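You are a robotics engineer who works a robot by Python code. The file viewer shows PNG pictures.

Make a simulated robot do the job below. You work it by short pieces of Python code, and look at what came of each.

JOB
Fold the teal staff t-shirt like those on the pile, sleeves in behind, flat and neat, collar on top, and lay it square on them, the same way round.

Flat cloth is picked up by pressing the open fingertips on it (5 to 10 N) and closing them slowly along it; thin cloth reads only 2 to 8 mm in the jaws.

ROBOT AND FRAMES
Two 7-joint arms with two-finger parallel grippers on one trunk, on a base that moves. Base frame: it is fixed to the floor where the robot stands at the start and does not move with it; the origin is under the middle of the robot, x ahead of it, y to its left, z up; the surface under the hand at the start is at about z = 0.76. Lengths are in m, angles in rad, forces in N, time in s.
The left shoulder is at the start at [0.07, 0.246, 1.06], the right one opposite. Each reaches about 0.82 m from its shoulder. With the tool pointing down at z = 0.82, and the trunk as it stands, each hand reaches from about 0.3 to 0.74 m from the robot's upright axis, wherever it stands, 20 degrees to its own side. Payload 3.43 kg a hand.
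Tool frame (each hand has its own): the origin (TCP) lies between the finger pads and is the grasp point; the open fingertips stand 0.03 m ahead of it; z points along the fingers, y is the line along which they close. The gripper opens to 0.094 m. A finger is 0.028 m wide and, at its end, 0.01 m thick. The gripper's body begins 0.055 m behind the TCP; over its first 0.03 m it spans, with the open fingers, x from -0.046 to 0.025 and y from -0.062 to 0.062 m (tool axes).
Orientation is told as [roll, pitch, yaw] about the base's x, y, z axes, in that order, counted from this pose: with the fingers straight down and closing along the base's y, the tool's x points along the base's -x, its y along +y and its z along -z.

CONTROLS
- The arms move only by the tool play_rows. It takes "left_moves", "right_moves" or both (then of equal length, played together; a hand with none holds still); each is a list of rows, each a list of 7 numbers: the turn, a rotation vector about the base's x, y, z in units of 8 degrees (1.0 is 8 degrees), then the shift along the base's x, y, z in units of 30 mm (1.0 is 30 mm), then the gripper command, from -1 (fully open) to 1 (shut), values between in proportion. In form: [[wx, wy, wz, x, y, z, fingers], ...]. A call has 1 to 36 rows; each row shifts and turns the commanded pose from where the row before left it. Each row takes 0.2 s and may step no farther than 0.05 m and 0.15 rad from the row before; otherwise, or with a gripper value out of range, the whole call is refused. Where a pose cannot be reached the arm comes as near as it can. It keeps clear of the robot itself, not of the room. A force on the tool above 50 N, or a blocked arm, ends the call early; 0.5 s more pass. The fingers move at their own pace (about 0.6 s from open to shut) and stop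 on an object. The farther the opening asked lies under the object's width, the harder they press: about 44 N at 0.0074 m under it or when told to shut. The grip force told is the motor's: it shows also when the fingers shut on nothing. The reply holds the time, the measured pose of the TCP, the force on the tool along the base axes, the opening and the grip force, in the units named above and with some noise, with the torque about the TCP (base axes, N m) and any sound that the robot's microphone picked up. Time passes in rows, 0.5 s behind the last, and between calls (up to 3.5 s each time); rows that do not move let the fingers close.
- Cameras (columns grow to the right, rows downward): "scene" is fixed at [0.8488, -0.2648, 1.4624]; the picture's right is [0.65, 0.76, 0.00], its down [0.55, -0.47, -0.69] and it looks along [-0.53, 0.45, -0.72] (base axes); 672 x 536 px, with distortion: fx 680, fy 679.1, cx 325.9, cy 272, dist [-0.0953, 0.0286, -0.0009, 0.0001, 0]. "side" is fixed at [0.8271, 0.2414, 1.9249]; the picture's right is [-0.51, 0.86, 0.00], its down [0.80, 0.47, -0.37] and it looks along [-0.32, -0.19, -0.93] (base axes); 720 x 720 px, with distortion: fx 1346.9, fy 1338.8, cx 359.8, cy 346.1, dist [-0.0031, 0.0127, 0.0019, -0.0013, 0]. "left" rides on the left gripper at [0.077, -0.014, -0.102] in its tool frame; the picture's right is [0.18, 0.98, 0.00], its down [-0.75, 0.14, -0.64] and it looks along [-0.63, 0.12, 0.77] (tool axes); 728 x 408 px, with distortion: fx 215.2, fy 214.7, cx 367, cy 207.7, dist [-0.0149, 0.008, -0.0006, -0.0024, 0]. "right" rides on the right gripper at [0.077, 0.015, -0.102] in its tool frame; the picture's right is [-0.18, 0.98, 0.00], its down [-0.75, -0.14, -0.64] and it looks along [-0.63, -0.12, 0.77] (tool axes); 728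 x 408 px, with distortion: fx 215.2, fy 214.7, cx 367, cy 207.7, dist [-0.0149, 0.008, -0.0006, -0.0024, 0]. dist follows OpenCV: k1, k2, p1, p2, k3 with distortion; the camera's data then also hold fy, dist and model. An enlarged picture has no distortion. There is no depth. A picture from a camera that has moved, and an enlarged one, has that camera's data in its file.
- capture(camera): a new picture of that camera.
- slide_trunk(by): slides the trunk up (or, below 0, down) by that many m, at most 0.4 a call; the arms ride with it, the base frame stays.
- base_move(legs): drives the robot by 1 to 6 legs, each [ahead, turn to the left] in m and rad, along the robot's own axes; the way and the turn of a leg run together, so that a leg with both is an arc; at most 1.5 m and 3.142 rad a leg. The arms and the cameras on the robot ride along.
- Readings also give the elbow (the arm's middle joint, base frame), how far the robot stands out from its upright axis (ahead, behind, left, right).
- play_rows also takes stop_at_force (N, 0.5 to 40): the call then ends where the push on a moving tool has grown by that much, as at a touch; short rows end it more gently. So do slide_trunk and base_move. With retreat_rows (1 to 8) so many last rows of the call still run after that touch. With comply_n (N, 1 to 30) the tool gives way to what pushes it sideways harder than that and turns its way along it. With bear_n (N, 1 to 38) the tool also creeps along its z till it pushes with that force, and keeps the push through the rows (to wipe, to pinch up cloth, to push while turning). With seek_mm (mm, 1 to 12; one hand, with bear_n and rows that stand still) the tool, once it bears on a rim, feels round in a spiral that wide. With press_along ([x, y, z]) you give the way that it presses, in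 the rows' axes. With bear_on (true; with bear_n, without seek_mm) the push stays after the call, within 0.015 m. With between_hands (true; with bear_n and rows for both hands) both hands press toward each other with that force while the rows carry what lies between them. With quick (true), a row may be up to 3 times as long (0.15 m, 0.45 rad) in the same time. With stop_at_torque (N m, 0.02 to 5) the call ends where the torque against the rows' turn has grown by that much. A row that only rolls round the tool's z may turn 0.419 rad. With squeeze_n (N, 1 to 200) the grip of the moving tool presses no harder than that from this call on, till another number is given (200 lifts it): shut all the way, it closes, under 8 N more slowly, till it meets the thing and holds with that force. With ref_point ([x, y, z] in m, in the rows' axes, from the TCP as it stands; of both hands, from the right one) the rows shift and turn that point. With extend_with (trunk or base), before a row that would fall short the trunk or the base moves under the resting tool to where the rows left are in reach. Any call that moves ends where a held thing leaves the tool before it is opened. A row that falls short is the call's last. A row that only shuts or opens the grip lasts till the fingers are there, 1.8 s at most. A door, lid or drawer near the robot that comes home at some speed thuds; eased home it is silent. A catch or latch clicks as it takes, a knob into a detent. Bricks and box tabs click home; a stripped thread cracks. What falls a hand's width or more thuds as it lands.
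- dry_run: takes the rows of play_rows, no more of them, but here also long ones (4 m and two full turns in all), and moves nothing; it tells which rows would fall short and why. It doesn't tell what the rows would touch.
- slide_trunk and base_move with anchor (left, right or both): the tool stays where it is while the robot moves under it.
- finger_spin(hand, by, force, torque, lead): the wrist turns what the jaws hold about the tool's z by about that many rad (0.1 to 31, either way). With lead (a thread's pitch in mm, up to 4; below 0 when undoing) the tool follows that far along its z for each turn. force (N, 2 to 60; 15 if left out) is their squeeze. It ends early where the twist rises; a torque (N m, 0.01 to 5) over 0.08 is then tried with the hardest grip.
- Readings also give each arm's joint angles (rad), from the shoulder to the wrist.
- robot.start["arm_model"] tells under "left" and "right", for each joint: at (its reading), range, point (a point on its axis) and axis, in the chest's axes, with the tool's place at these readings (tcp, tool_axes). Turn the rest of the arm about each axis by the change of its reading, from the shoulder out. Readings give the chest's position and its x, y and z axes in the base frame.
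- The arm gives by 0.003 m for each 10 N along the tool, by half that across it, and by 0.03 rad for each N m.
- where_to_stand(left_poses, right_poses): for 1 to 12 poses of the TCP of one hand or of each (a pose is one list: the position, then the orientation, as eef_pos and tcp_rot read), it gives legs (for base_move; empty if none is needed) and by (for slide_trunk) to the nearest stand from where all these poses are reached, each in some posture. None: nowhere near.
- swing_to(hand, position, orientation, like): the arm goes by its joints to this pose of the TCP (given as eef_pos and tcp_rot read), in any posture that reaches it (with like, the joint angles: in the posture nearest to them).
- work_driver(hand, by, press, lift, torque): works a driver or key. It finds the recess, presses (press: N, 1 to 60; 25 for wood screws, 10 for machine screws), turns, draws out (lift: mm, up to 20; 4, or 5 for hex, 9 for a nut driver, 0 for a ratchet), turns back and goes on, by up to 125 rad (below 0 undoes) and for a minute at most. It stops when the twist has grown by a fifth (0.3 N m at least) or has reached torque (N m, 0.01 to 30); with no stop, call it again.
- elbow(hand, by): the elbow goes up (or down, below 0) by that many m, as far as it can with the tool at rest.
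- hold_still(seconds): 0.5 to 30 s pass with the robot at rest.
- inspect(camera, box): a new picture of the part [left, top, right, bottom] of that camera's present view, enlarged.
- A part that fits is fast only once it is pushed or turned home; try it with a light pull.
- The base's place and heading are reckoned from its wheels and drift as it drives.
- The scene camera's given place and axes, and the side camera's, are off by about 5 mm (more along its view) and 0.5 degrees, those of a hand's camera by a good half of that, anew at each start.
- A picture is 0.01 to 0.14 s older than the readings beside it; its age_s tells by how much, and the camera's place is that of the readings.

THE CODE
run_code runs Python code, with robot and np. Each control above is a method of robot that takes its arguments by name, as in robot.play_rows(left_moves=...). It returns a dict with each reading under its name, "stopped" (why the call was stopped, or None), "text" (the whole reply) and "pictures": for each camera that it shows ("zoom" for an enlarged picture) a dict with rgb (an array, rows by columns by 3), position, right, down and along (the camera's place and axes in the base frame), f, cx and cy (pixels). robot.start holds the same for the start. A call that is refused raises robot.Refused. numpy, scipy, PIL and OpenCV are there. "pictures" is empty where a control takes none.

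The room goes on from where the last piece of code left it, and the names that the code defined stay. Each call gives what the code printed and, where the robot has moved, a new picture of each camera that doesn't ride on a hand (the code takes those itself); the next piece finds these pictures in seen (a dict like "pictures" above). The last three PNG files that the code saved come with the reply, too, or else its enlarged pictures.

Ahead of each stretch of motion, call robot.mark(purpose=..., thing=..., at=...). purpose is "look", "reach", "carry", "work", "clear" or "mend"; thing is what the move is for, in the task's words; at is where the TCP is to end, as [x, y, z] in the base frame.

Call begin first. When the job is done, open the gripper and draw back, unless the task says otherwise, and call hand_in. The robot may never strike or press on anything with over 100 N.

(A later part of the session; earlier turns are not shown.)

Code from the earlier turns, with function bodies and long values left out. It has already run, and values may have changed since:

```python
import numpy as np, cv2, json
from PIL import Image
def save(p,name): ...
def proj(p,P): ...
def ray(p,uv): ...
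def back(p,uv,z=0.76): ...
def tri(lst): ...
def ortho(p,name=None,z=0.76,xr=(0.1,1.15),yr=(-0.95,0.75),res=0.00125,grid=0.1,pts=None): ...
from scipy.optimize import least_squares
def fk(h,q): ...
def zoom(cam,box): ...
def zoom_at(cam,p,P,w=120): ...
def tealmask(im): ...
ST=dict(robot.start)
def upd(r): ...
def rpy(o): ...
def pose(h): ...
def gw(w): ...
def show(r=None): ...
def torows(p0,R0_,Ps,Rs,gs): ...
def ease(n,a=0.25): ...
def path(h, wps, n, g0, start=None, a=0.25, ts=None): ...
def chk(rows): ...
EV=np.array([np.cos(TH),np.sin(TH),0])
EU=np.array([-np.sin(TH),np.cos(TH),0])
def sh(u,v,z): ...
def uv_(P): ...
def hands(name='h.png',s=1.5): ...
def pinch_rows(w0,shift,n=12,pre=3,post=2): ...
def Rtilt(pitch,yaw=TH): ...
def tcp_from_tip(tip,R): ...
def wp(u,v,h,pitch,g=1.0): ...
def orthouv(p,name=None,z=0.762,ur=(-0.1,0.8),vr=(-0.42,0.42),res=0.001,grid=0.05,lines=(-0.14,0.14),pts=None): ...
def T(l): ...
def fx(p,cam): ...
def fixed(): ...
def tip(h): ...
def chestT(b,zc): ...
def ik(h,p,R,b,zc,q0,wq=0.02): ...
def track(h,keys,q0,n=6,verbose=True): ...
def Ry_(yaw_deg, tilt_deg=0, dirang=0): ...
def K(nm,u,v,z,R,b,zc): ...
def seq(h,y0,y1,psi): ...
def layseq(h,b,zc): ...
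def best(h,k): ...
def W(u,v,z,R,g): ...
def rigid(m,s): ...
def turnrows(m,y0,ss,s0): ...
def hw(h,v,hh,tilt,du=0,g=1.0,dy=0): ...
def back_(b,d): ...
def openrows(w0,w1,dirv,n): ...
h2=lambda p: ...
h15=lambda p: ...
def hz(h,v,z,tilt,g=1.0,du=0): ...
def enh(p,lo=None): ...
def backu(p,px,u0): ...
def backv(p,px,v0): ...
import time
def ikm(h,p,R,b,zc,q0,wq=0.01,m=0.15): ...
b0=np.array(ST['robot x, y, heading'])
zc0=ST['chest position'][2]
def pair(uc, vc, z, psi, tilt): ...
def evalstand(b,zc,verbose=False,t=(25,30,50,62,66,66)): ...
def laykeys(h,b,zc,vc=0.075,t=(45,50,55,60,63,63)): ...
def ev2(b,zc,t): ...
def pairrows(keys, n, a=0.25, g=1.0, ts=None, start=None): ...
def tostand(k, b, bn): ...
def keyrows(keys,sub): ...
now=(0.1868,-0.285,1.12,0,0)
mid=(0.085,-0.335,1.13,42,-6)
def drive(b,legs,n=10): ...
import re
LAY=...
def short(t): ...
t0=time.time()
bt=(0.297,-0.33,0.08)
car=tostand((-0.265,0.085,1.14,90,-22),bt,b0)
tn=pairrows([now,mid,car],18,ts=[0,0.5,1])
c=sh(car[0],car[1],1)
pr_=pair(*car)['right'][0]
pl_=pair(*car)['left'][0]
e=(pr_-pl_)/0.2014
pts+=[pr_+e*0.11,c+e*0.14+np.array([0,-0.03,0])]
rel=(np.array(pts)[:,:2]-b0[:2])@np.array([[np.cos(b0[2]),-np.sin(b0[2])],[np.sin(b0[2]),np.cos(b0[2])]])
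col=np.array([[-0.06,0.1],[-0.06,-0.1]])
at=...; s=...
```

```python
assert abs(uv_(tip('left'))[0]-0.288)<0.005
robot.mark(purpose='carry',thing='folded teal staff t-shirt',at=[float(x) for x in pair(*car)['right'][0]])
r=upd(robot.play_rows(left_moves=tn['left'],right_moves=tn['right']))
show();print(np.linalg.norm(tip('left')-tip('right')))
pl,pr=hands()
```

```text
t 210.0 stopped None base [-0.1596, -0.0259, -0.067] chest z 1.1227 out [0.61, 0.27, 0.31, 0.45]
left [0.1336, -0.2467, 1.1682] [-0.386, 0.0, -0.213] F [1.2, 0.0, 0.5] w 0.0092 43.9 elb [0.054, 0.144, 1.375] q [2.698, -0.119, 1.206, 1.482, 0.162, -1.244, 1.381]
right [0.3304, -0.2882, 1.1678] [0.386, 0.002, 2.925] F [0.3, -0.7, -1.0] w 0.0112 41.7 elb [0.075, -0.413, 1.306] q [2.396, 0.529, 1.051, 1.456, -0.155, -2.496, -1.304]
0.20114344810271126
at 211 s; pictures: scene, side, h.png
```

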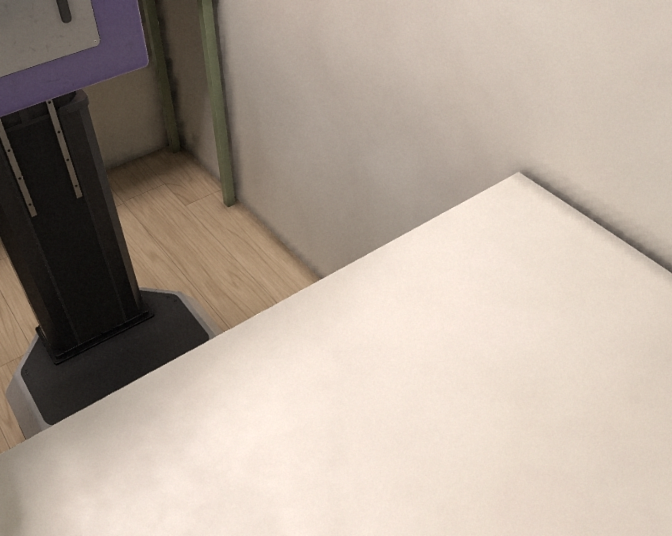

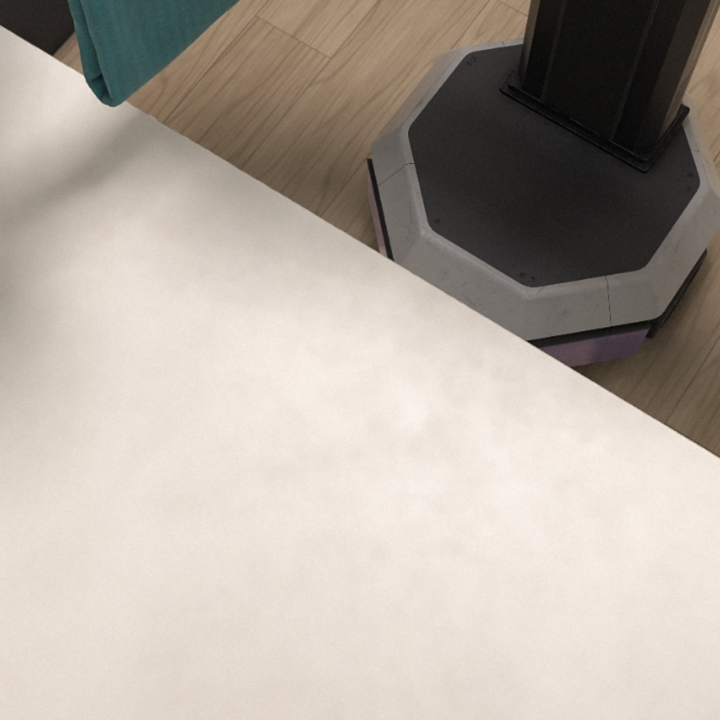

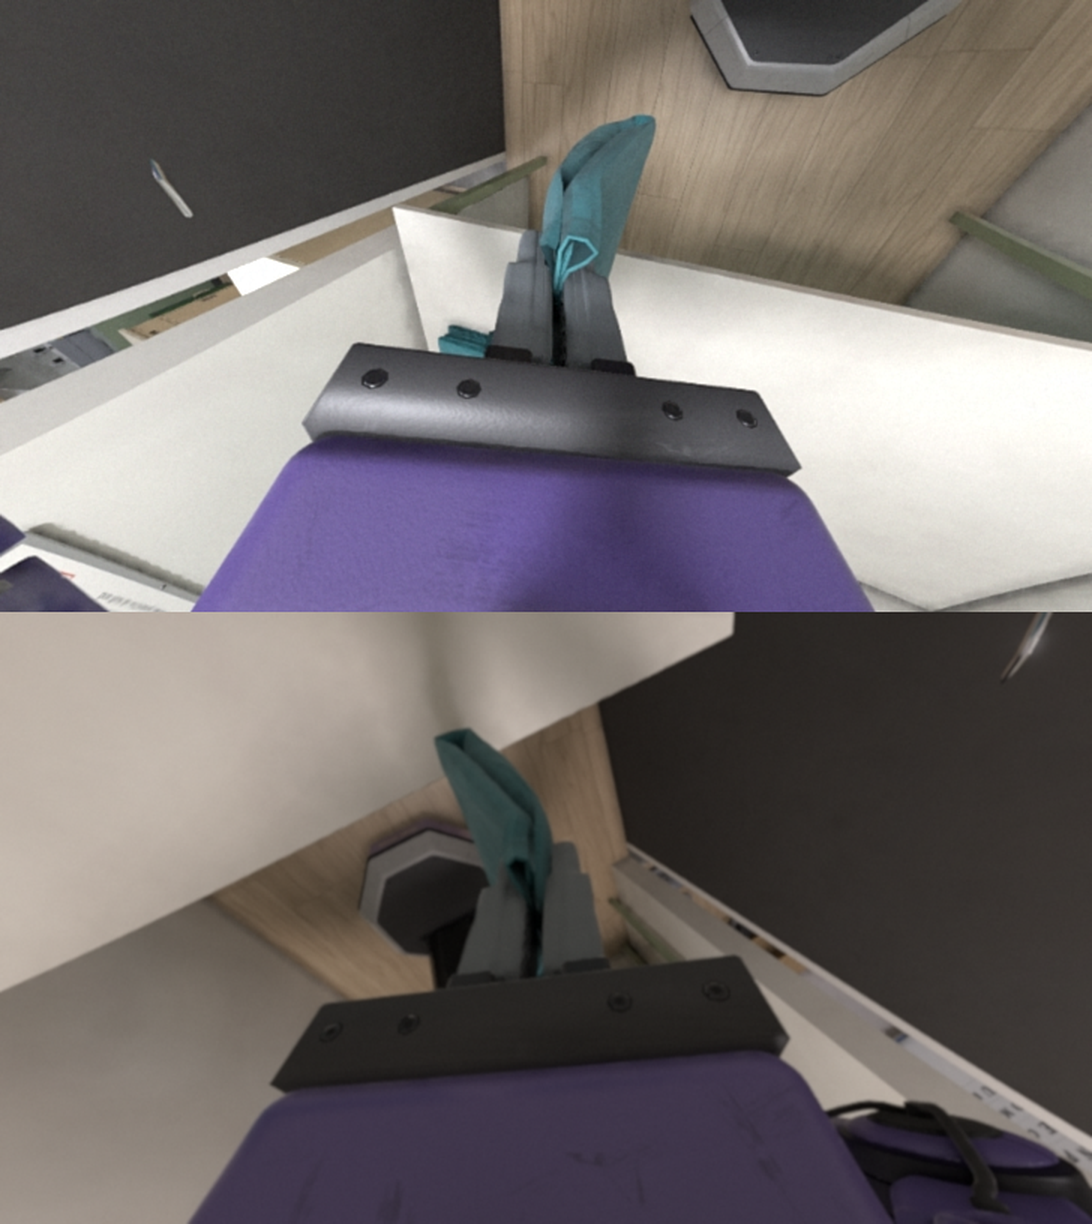

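```python
for px in [(500,10),(505,150)]: print('door foot L',np.round(back(pl,np.array(px)/1.5,0),3))
for px in [(600,710-612),(626,845-612)]: print('door foot R',np.round(back(pr,np.array(px)/1.5,0),3))
print('table corner',np.round(back(pl,np.array((394,207))/1.5,0.76),3),np.round(back(pr,np.array((733,635-612))/1.5,0.76),3))
X,e=tri([(pl,np.array((190,215))/1.5),(pr,np.array((1004,682-612))/1.5)]);print('handle end',np.round(X,3),e)
for px in [(153,162),(190,215)]:
    o,d=ray(pl,np.array(px)/1.5)
    print([np.round(o+d*(y-o[1])/d[1],3).tolist() for y in(-0.82,-0.87)])
a=robot.inspect(camera='left',box=[60,80,180,170]);b=robot.inspect(camera='right',box=[270,60,450,260])
```

```text
door foot L [-0.136 -0.882  0.   ]
door foot L [ 0.281 -0.91   0.   ]
door foot R [ 0.083 -0.902  0.   ]
door foot R [-0.508 -0.858  0.   ]
table corner [ 0.271 -0.762  0.76 ] [ 0.275 -0.77   0.76 ]
handle end [ 0.195 -0.783  1.064] [0.004007725887464571, 0.0040077258874641935]
[[0.139, -0.82, 1.046], [0.145, -0.87, 1.028]]
[[0.204, -0.82, 1.046], [0.216, -0.87, 1.028]]
at 211 s; pictures: 364_zoom.png, 365_zoom.png
```

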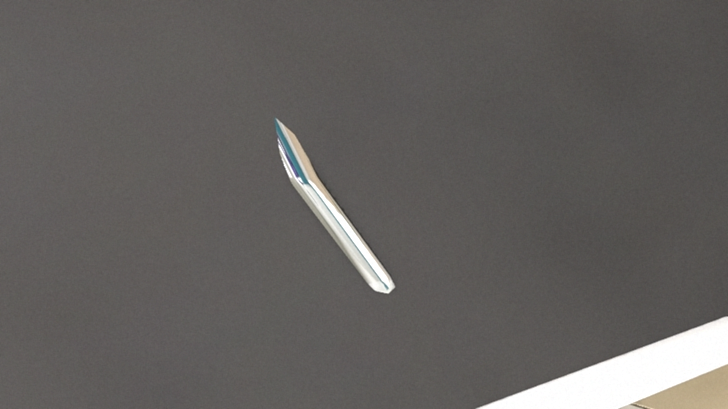

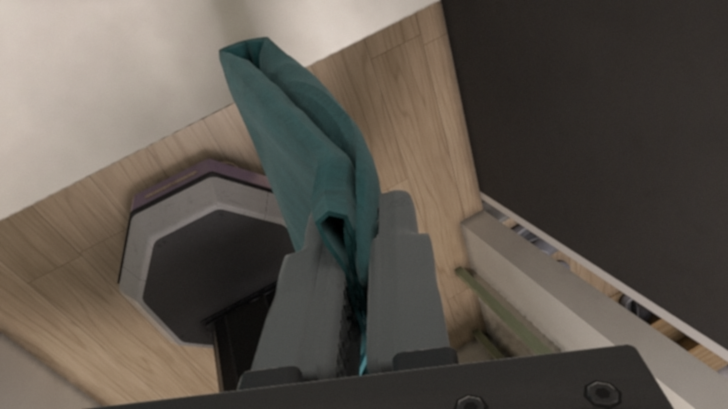

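```python
b0=np.array(ST['robot x, y, heading'])
last=0.36
s=least_squares(lambda x:drive(b0,[(0.0,x[0]),(x[1],x[2]),(0,last)])[-1]-np.array(bt),[-0.9,0.5,1.0]);legs=[[0.0,float(s.x[0])],[float(s.x[1]),float(s.x[2])],[0.0,last]]
D=drive(b0,legs,30);dm=9
for b in D:
    M=np.array([[np.cos(b[2]),-np.sin(b[2])],[np.sin(b[2]),np.cos(b[2])]]);Wp=rel@M.T+b[:2]
    dm=min(dm,np.linalg.norm(Wp-np.array([0.2,-0.79]),axis=1).min())
print(legs,'handle gap',dm)
assert dm>0.07
robot.mark(purpose='carry',thing='folded teal staff t-shirt to the pile',at=[float(x) for x in pair(-0.265,0.085,1.14,90,-22)['right'][0]])
r=upd(robot.base_move(legs=legs))
show();print(r['text'][:300])
pl,pr=hands()
```

```text
[[0.0, -0.8280951970467101], [0.5572553353455051, 0.6150951970467124], [0.0, 0.36]] handle gap 0.07071038377762709
t 217.4 stopped None base [0.299, -0.3268, 0.108] chest z 1.1227 out [0.61, 0.27, 0.31, 0.45]
left [0.6283, -0.4906, 1.1685] [-0.386, -0.002, -0.04] F [0.7, -0.7, 0.7] w 0.0092 44.3 elb [0.482, -0.12, 1.375] q [2.702, -0.119, 1.204, 1.484, 0.164, -1.243, 1.381]
right [0.8292, -0.4981, 1.1678] [0.387, 0.002, 3.094] F [0.6, -0.7, -0.8] w 0.0112 41.2 elb [0.598, -0.665, 1.307] q [2.398, 0.525, 1.047, 1.456, -0.155, -2.494, -1.304]
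t: 217.4
left_eef_pos: [0.6283, -0.4906, 1.1685]
left_tcp_rot: [-0.386, -0.002, -0.04]
left_force: [0.7, -0.7, 0.7]
left_torque: [0.14, -0.04, -0.11]
left_gripper_width: 0.0092
left_gripper_force: 44.3
left_joint angles: [2.702, -0.119, 1.204, 1.484, 0.164, -1.243, 1.381]
left_elbow: [0.482, -0.12,
at 218 s; pictures: scene, side, h.png
```

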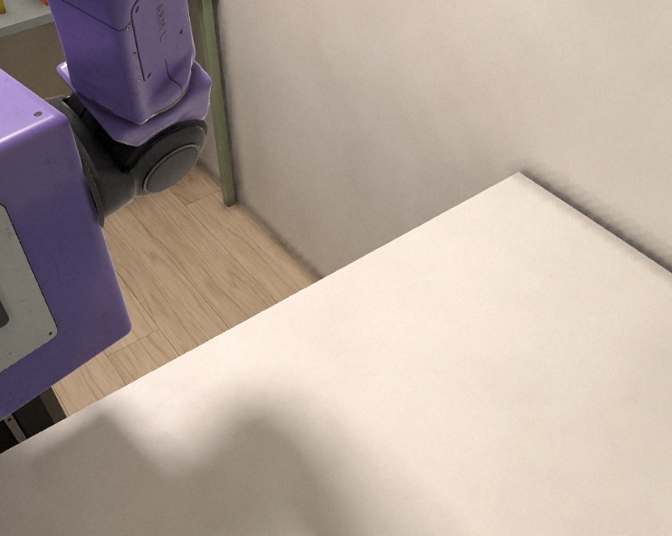

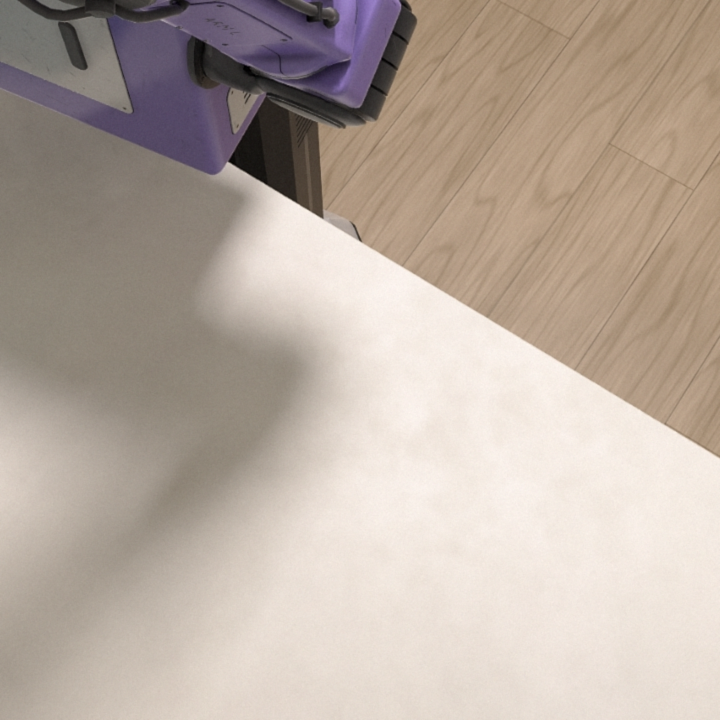

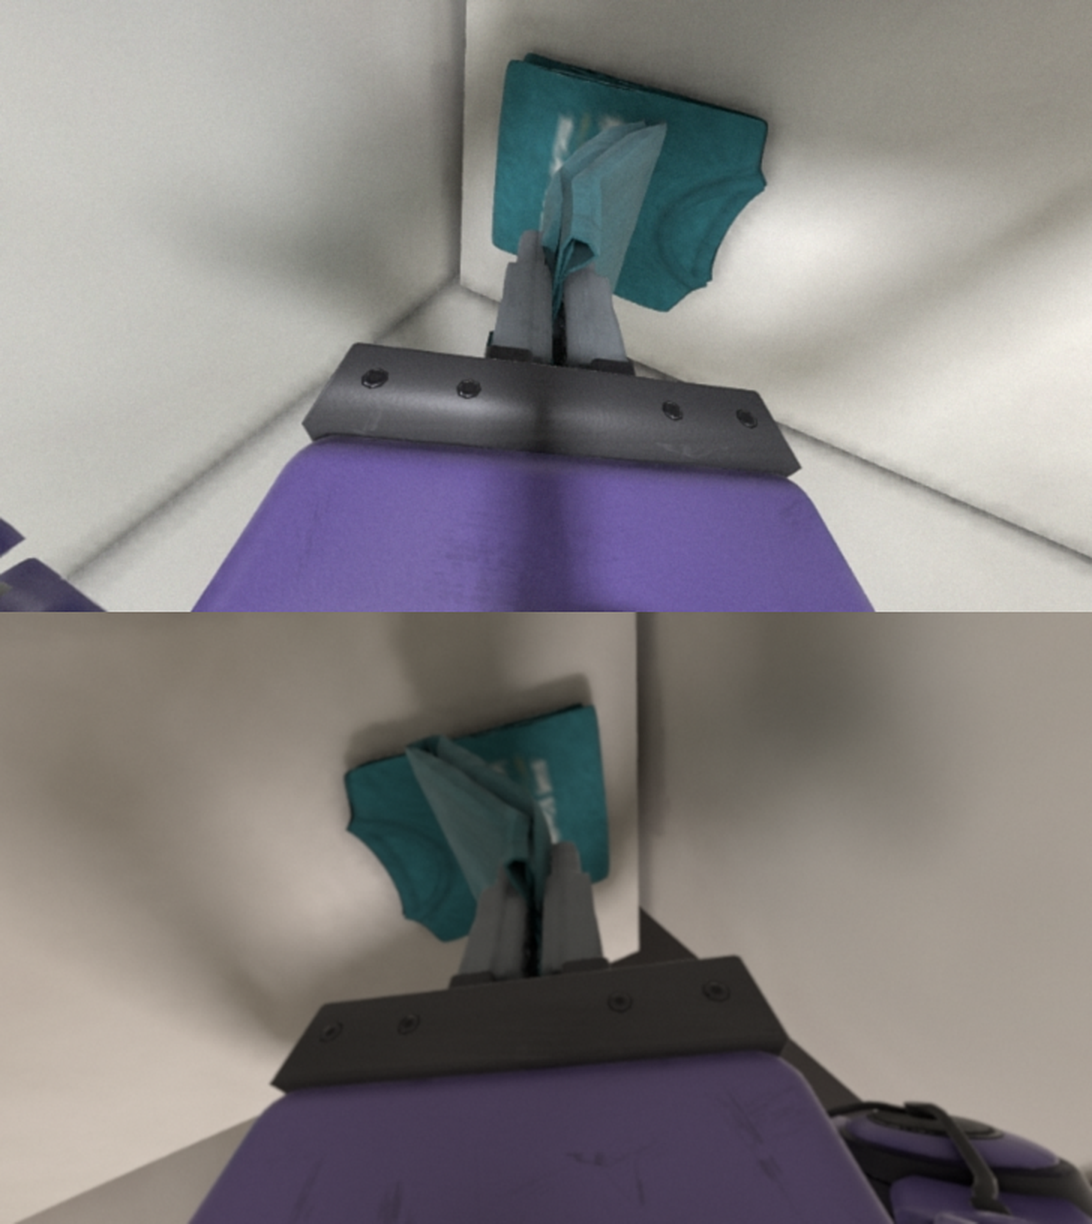

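```python
zl=zoom('left',[230,20,600,228]);zr=zoom('right',[140,35,510,243])
print(zl['rgb'].shape,zl['f'],zr['f'])
A=orthouv(zl,None,0.80,(-0.56,-0.02),(-0.14,0.30),0.0006,0.05,lines=());B=orthouv(zr,None,0.80,(-0.56,-0.02),(-0.14,0.30),0.0006,0.05,lines=())
Image.fromarray(np.hstack([A,B])).save('o.png')
Image.fromarray(np.vstack([zl['rgb'],zr['rgb']])).resize((1456,1636),Image.LANCZOS).save('z.png')
```

```text
(409, 728, 3) 418.7 418.4
at 220 s; pictures: o.png, z.png
```

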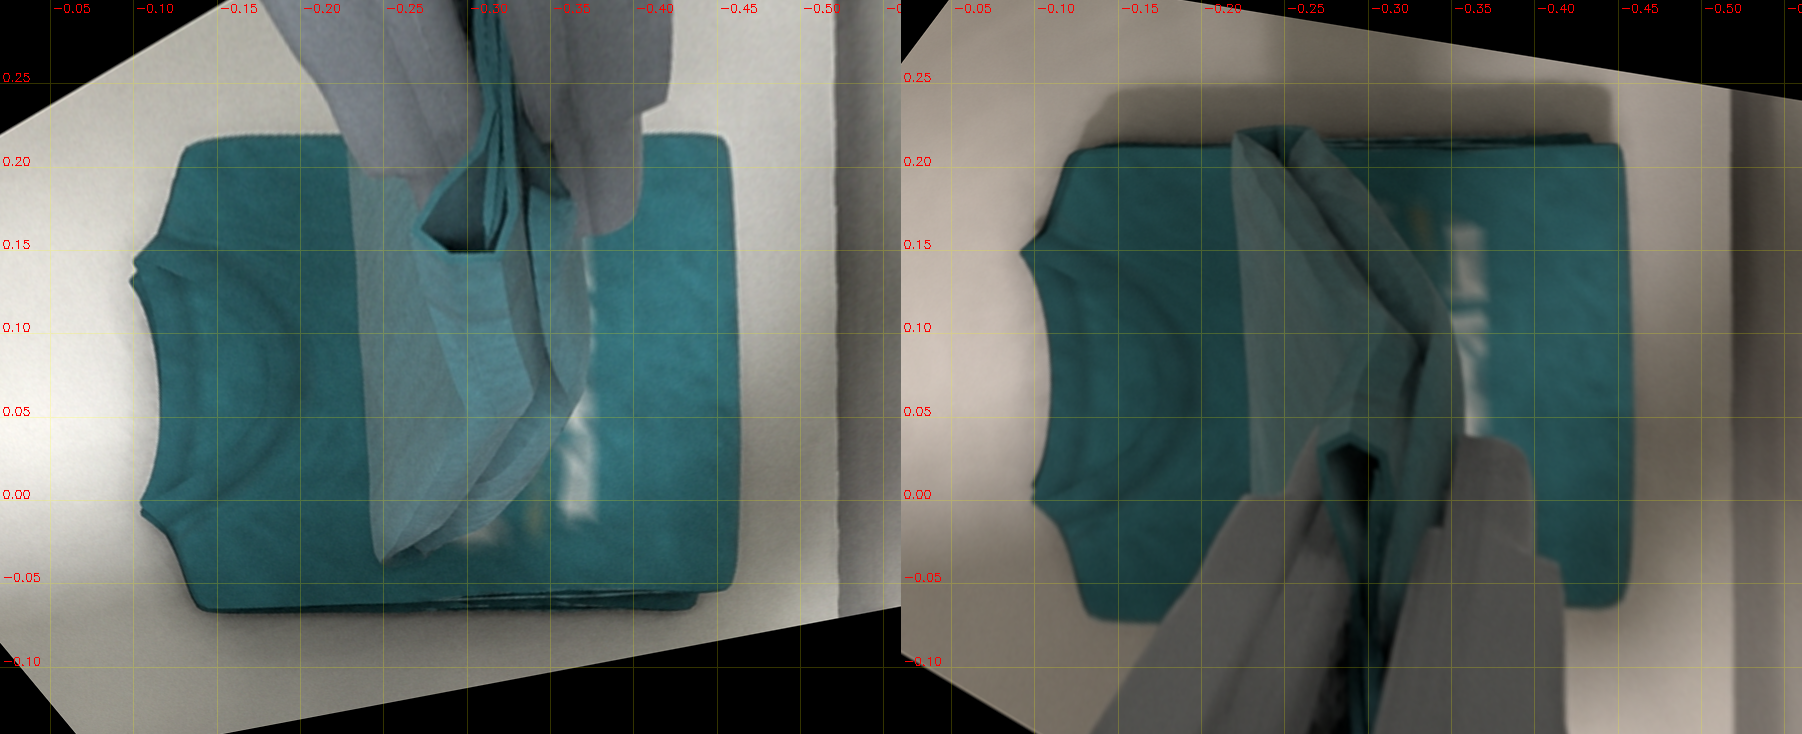

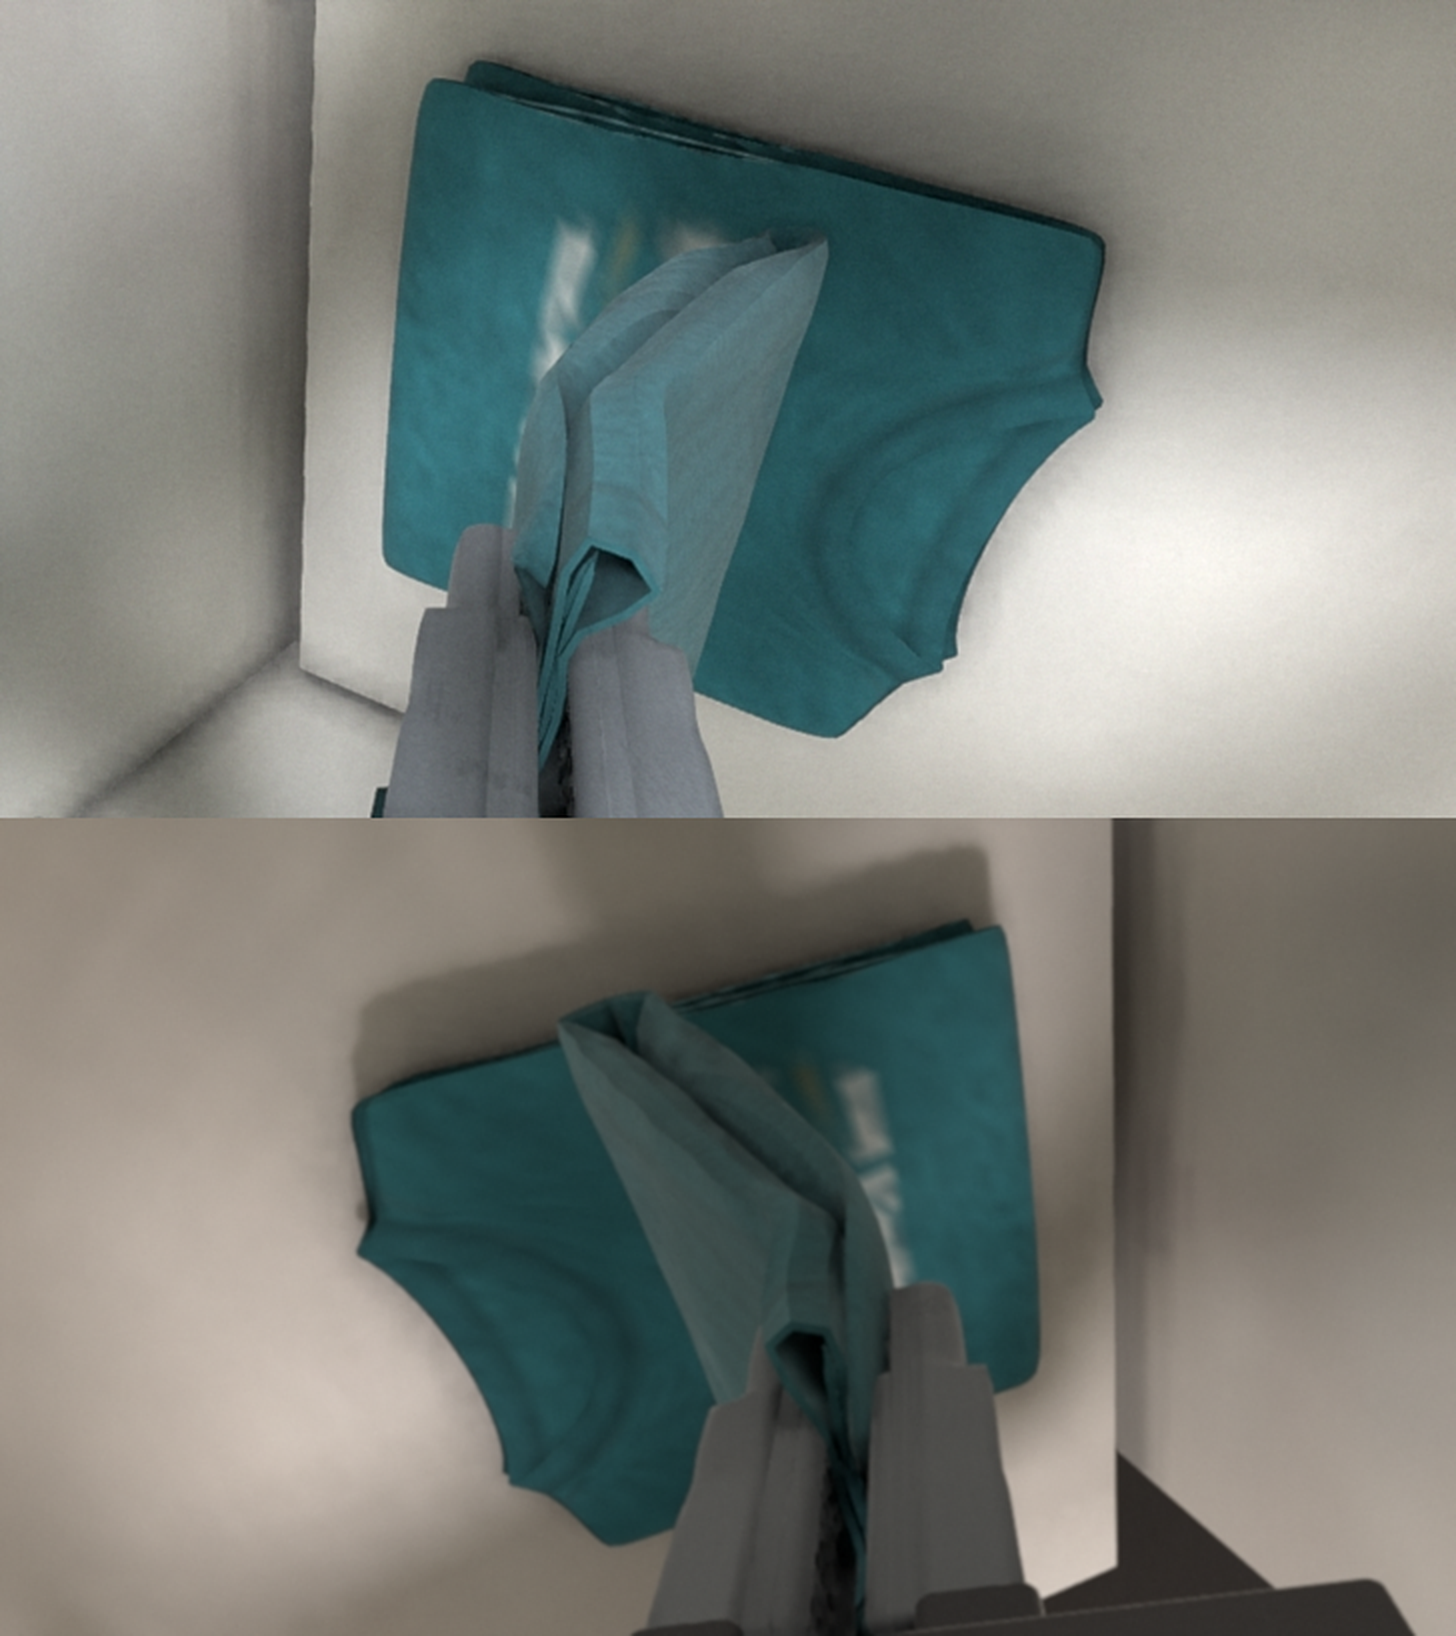

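```python
def cur():
    a,b=tip('left'),tip('right');c=(a+b)/2;u,v=uv_(c);d=a-b
    psi=np.degrees(np.arctan2(-(d@EV),d@EU));zax=-pose('left')[1].apply([0,0,1])
    return (u,v,float(c[2]),float(psi),-float(np.degrees(np.arccos(-zax[2]))))
now=cur();print(np.round(now,4))
PSI=91.2
def vl(u): return 0.0755-0.021*(u+0.29)
def kk_(u,z,t): return (u,vl(u),z,PSI,-t)
LAY=[kk_(-0.45,1.115,56),kk_(-0.44,1.075,57),kk_(-0.285,0.985,60),kk_(-0.195,0.885,62),kk_(-0.169,0.828,64),kk_(-0.115,0.845,62)]
rr=keyrows([now]+LAY,[10,3,6,6,3,3])
print(robot.dry_run(left_moves=rr['left'],right_moves=rr['right'])['text'])
hg=pairrows([now,(-0.36,0.084,1.135,PSI,-43),LAY[0]],13,a=0.4,ts=[0,0.55,1]);print(chk(hg['left']),chk(hg['right']))
print(robot.dry_run(left_moves=hg['left'],right_moves=hg['right'])['text'])
```

```text
[ -0.2483   0.0931   1.1404  91.4638 -22.1165]
left hand would fall short: row 10 (row 10: the arm would meet the robot's body; short by 0.01 m and 0.035 rad; another posture of the arm reaches the last pose; with extend_with the robot looks for a place from which the rows are in reach)
(np.float64(0.025), np.float64(0.081)) (np.float64(0.025), np.float64(0.081))
left hand would fall short: row 12 (row 12: the arm would meet the robot's body; short by 0.007 m and 0.017 rad; no clear posture reaches the last pose from here; it does with the tool turned by [-0.175, 0.105, -0.157] rad about the base axes; with extend_with the robot looks for a place from which the rows are in reach)
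at 220 s; pictures: scene, side
```

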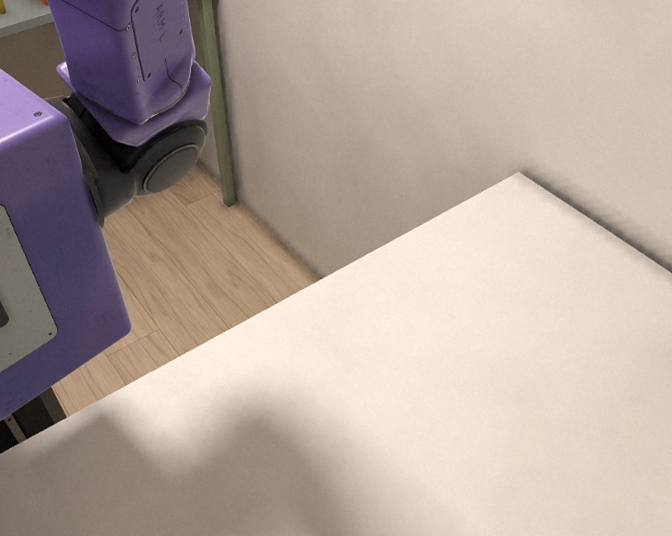

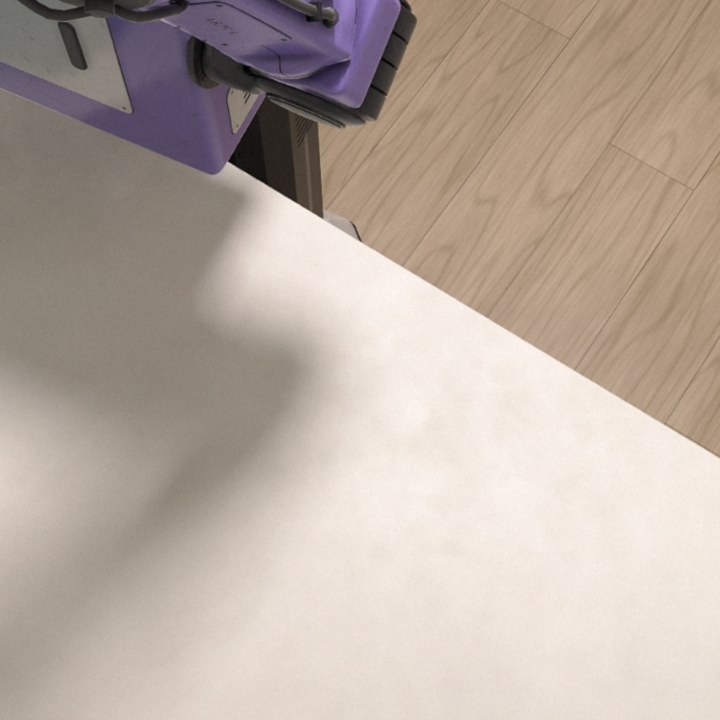

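```python
for u0,t0_ in [(-0.44,58),(-0.445,60),(-0.45,62),(-0.455,64)]:
    LAY=[kk_(u0,1.11,t0_),kk_(u0+0.008,1.075,t0_),kk_(-0.285,0.985,62),kk_(-0.195,0.885,63),kk_(-0.169,0.828,64),kk_(-0.115,0.845,62)]
    rr=keyrows([now]+LAY,[10,3,6,6,3,3])
    hg=pairrows([now,(-0.355,0.084,1.135,PSI,-46),LAY[0]],13,a=0.4,ts=[0,0.55,1])
    print(u0,t0_,short(robot.dry_run(left_moves=rr['left'],right_moves=rr['right'])['text']),'/',short(robot.dry_run(left_moves=hg['left'],right_moves=hg['right'])['text']))
```

```text
-0.44 58 OK / OK
-0.445 60 OK / OK
-0.45 62 OK / OK
-0.455 64 OK / OK
at 220 s; pictures: scene, side
```

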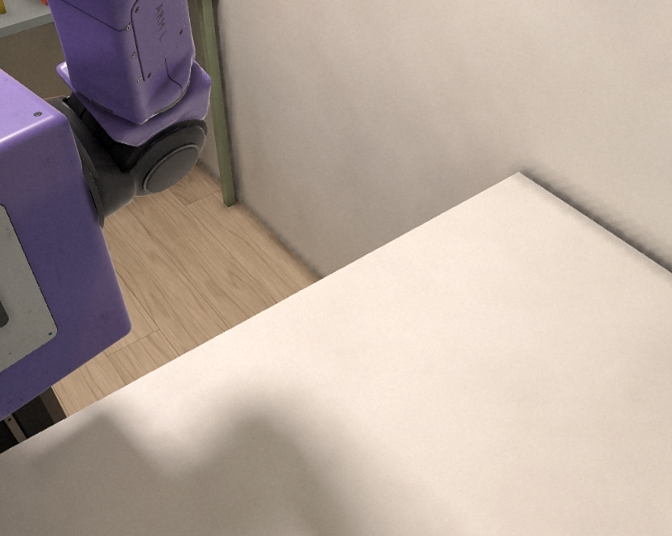

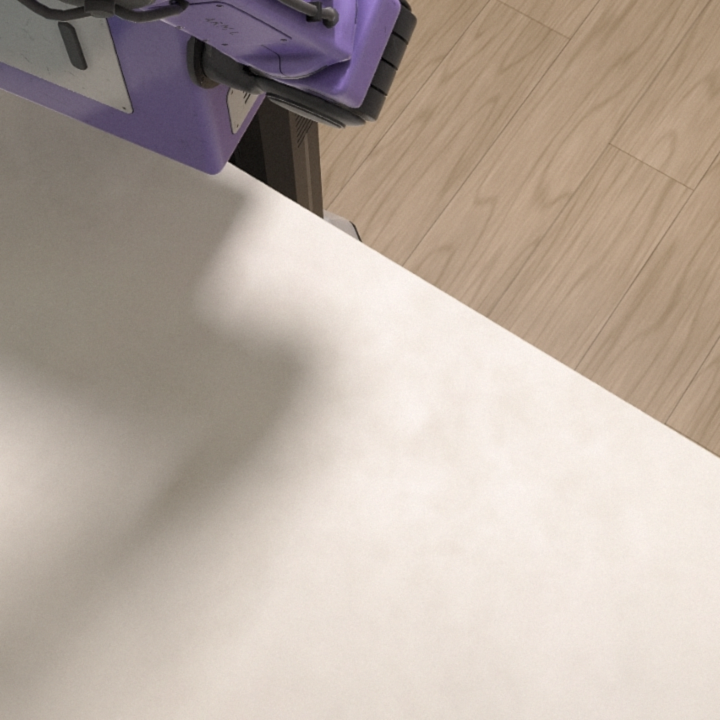

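```python
k0=kk_(-0.438,1.112,59)
hg=pairrows([now,(-0.35,0.084,1.135,PSI,-45),k0],14,a=0.45,ts=[0,0.55,1]);print(chk(hg['left']),chk(hg['right']))
t=robot.dry_run(left_moves=hg['left'],right_moves=hg['right'])['text'];print(t);assert 'every row' in t
robot.mark(purpose='carry',thing='folded teal staff t-shirt onto the pile',at=[float(x) for x in pair(*k0)['right'][0]])
r=upd(robot.play_rows(left_moves=hg['left'],right_moves=hg['right']))
show();print(np.round(cur(),4))
pl,pr=hands()
```

```text
(np.float64(0.024), np.float64(0.086)) (np.float64(0.024), np.float64(0.086))
every row is in reach
t 223.6 stopped None base [0.299, -0.3268, 0.108] chest z 1.1228 out [0.58, 0.27, 0.32, 0.48]
left [0.6017, -0.6648, 1.1271] [-1.024, 0.005, -0.044] F [-0.4, -0.2, 1.9] w 0.0092 44.1 elb [0.578, -0.171, 1.267] q [2.161, -0.332, 1.471, 1.407, -0.698, -0.436, 1.508]
right [0.8037, -0.673, 1.1275] [1.025, 0.002, 3.096] F [1.3, -1.0, -0.7] w 0.0112 40.4 elb [0.552, -0.7, 1.327] q [2.646, 0.607, 0.496, 1.829, -0.545, -2.508, -1.403]
[ -0.4384   0.0783   1.1117  91.2806 -58.6713]
at 224 s; pictures: scene, side, h.png
```

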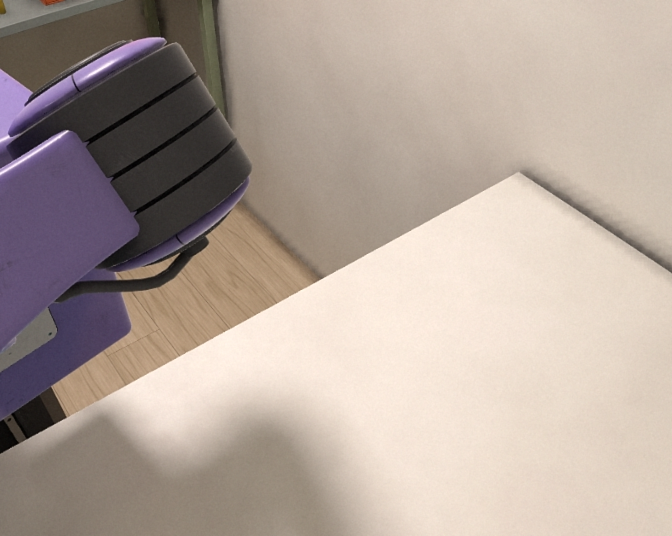

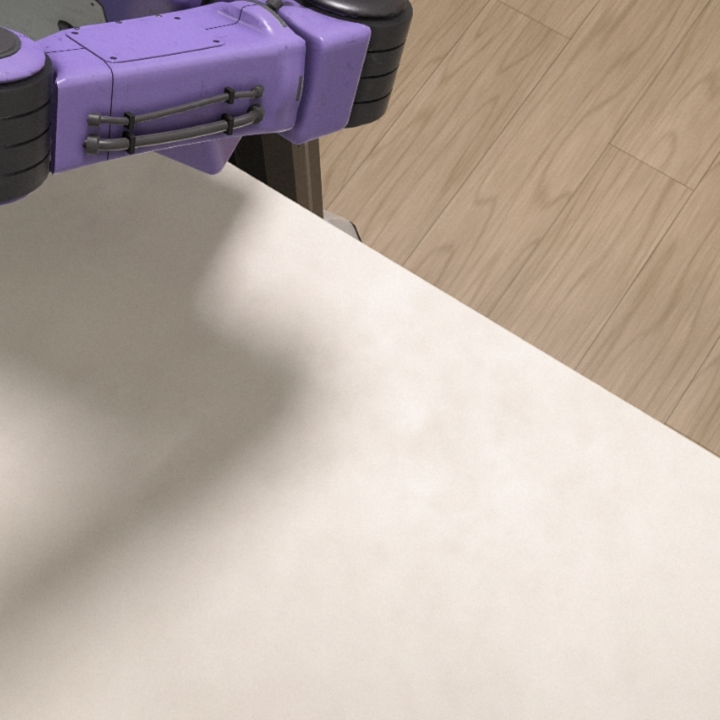

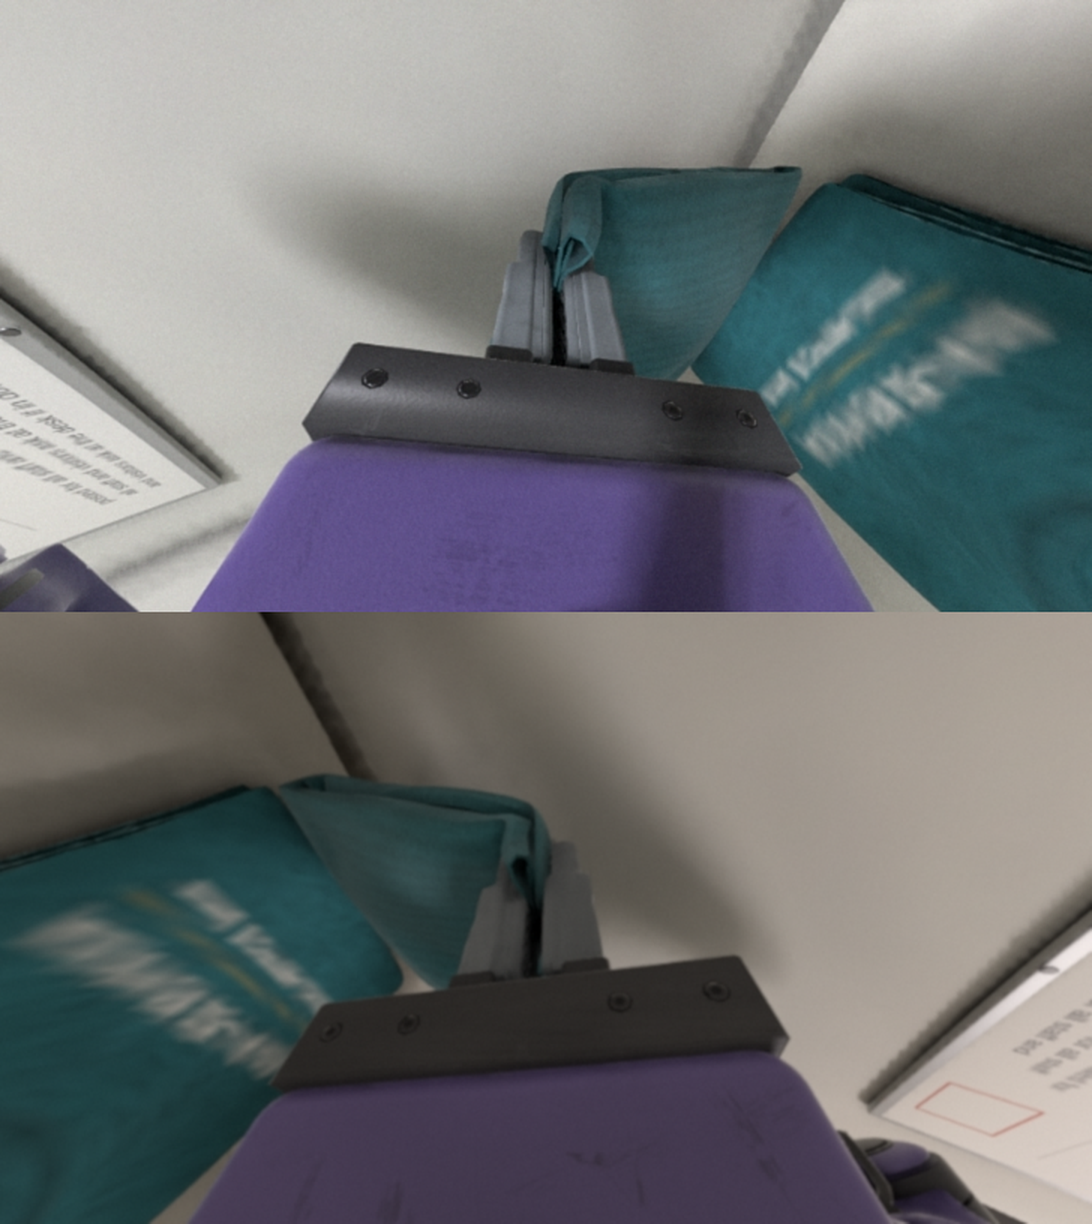

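```python
zl=zoom('left',[400,80,728,264]);zr=zoom('right',[60,90,388,274])
Image.fromarray(np.vstack([zl['rgb'],zr['rgb']])).resize((1456,1636),Image.LANCZOS).save('z.png')
pl,pr=hands('h0.png')
import os;os.remove('h0.png')
A=orthouv(pl,None,0.805,(-0.58,-0.1),(-0.14,0.30),0.0006,0.05,lines=());B=orthouv(pr,None,0.805,(-0.58,-0.1),(-0.14,0.30),0.0006,0.05,lines=())
Image.fromarray(np.hstack([A,B])).save('o.png')
print(uv_(pl['position']),pl['position'][2],uv_(pr['position']),pr['position'][2])
```

```text
(-0.3375, -0.101) 1.1919 (-0.3284, 0.2547) 1.1932
at 224 s; pictures: z.png, o.png
```

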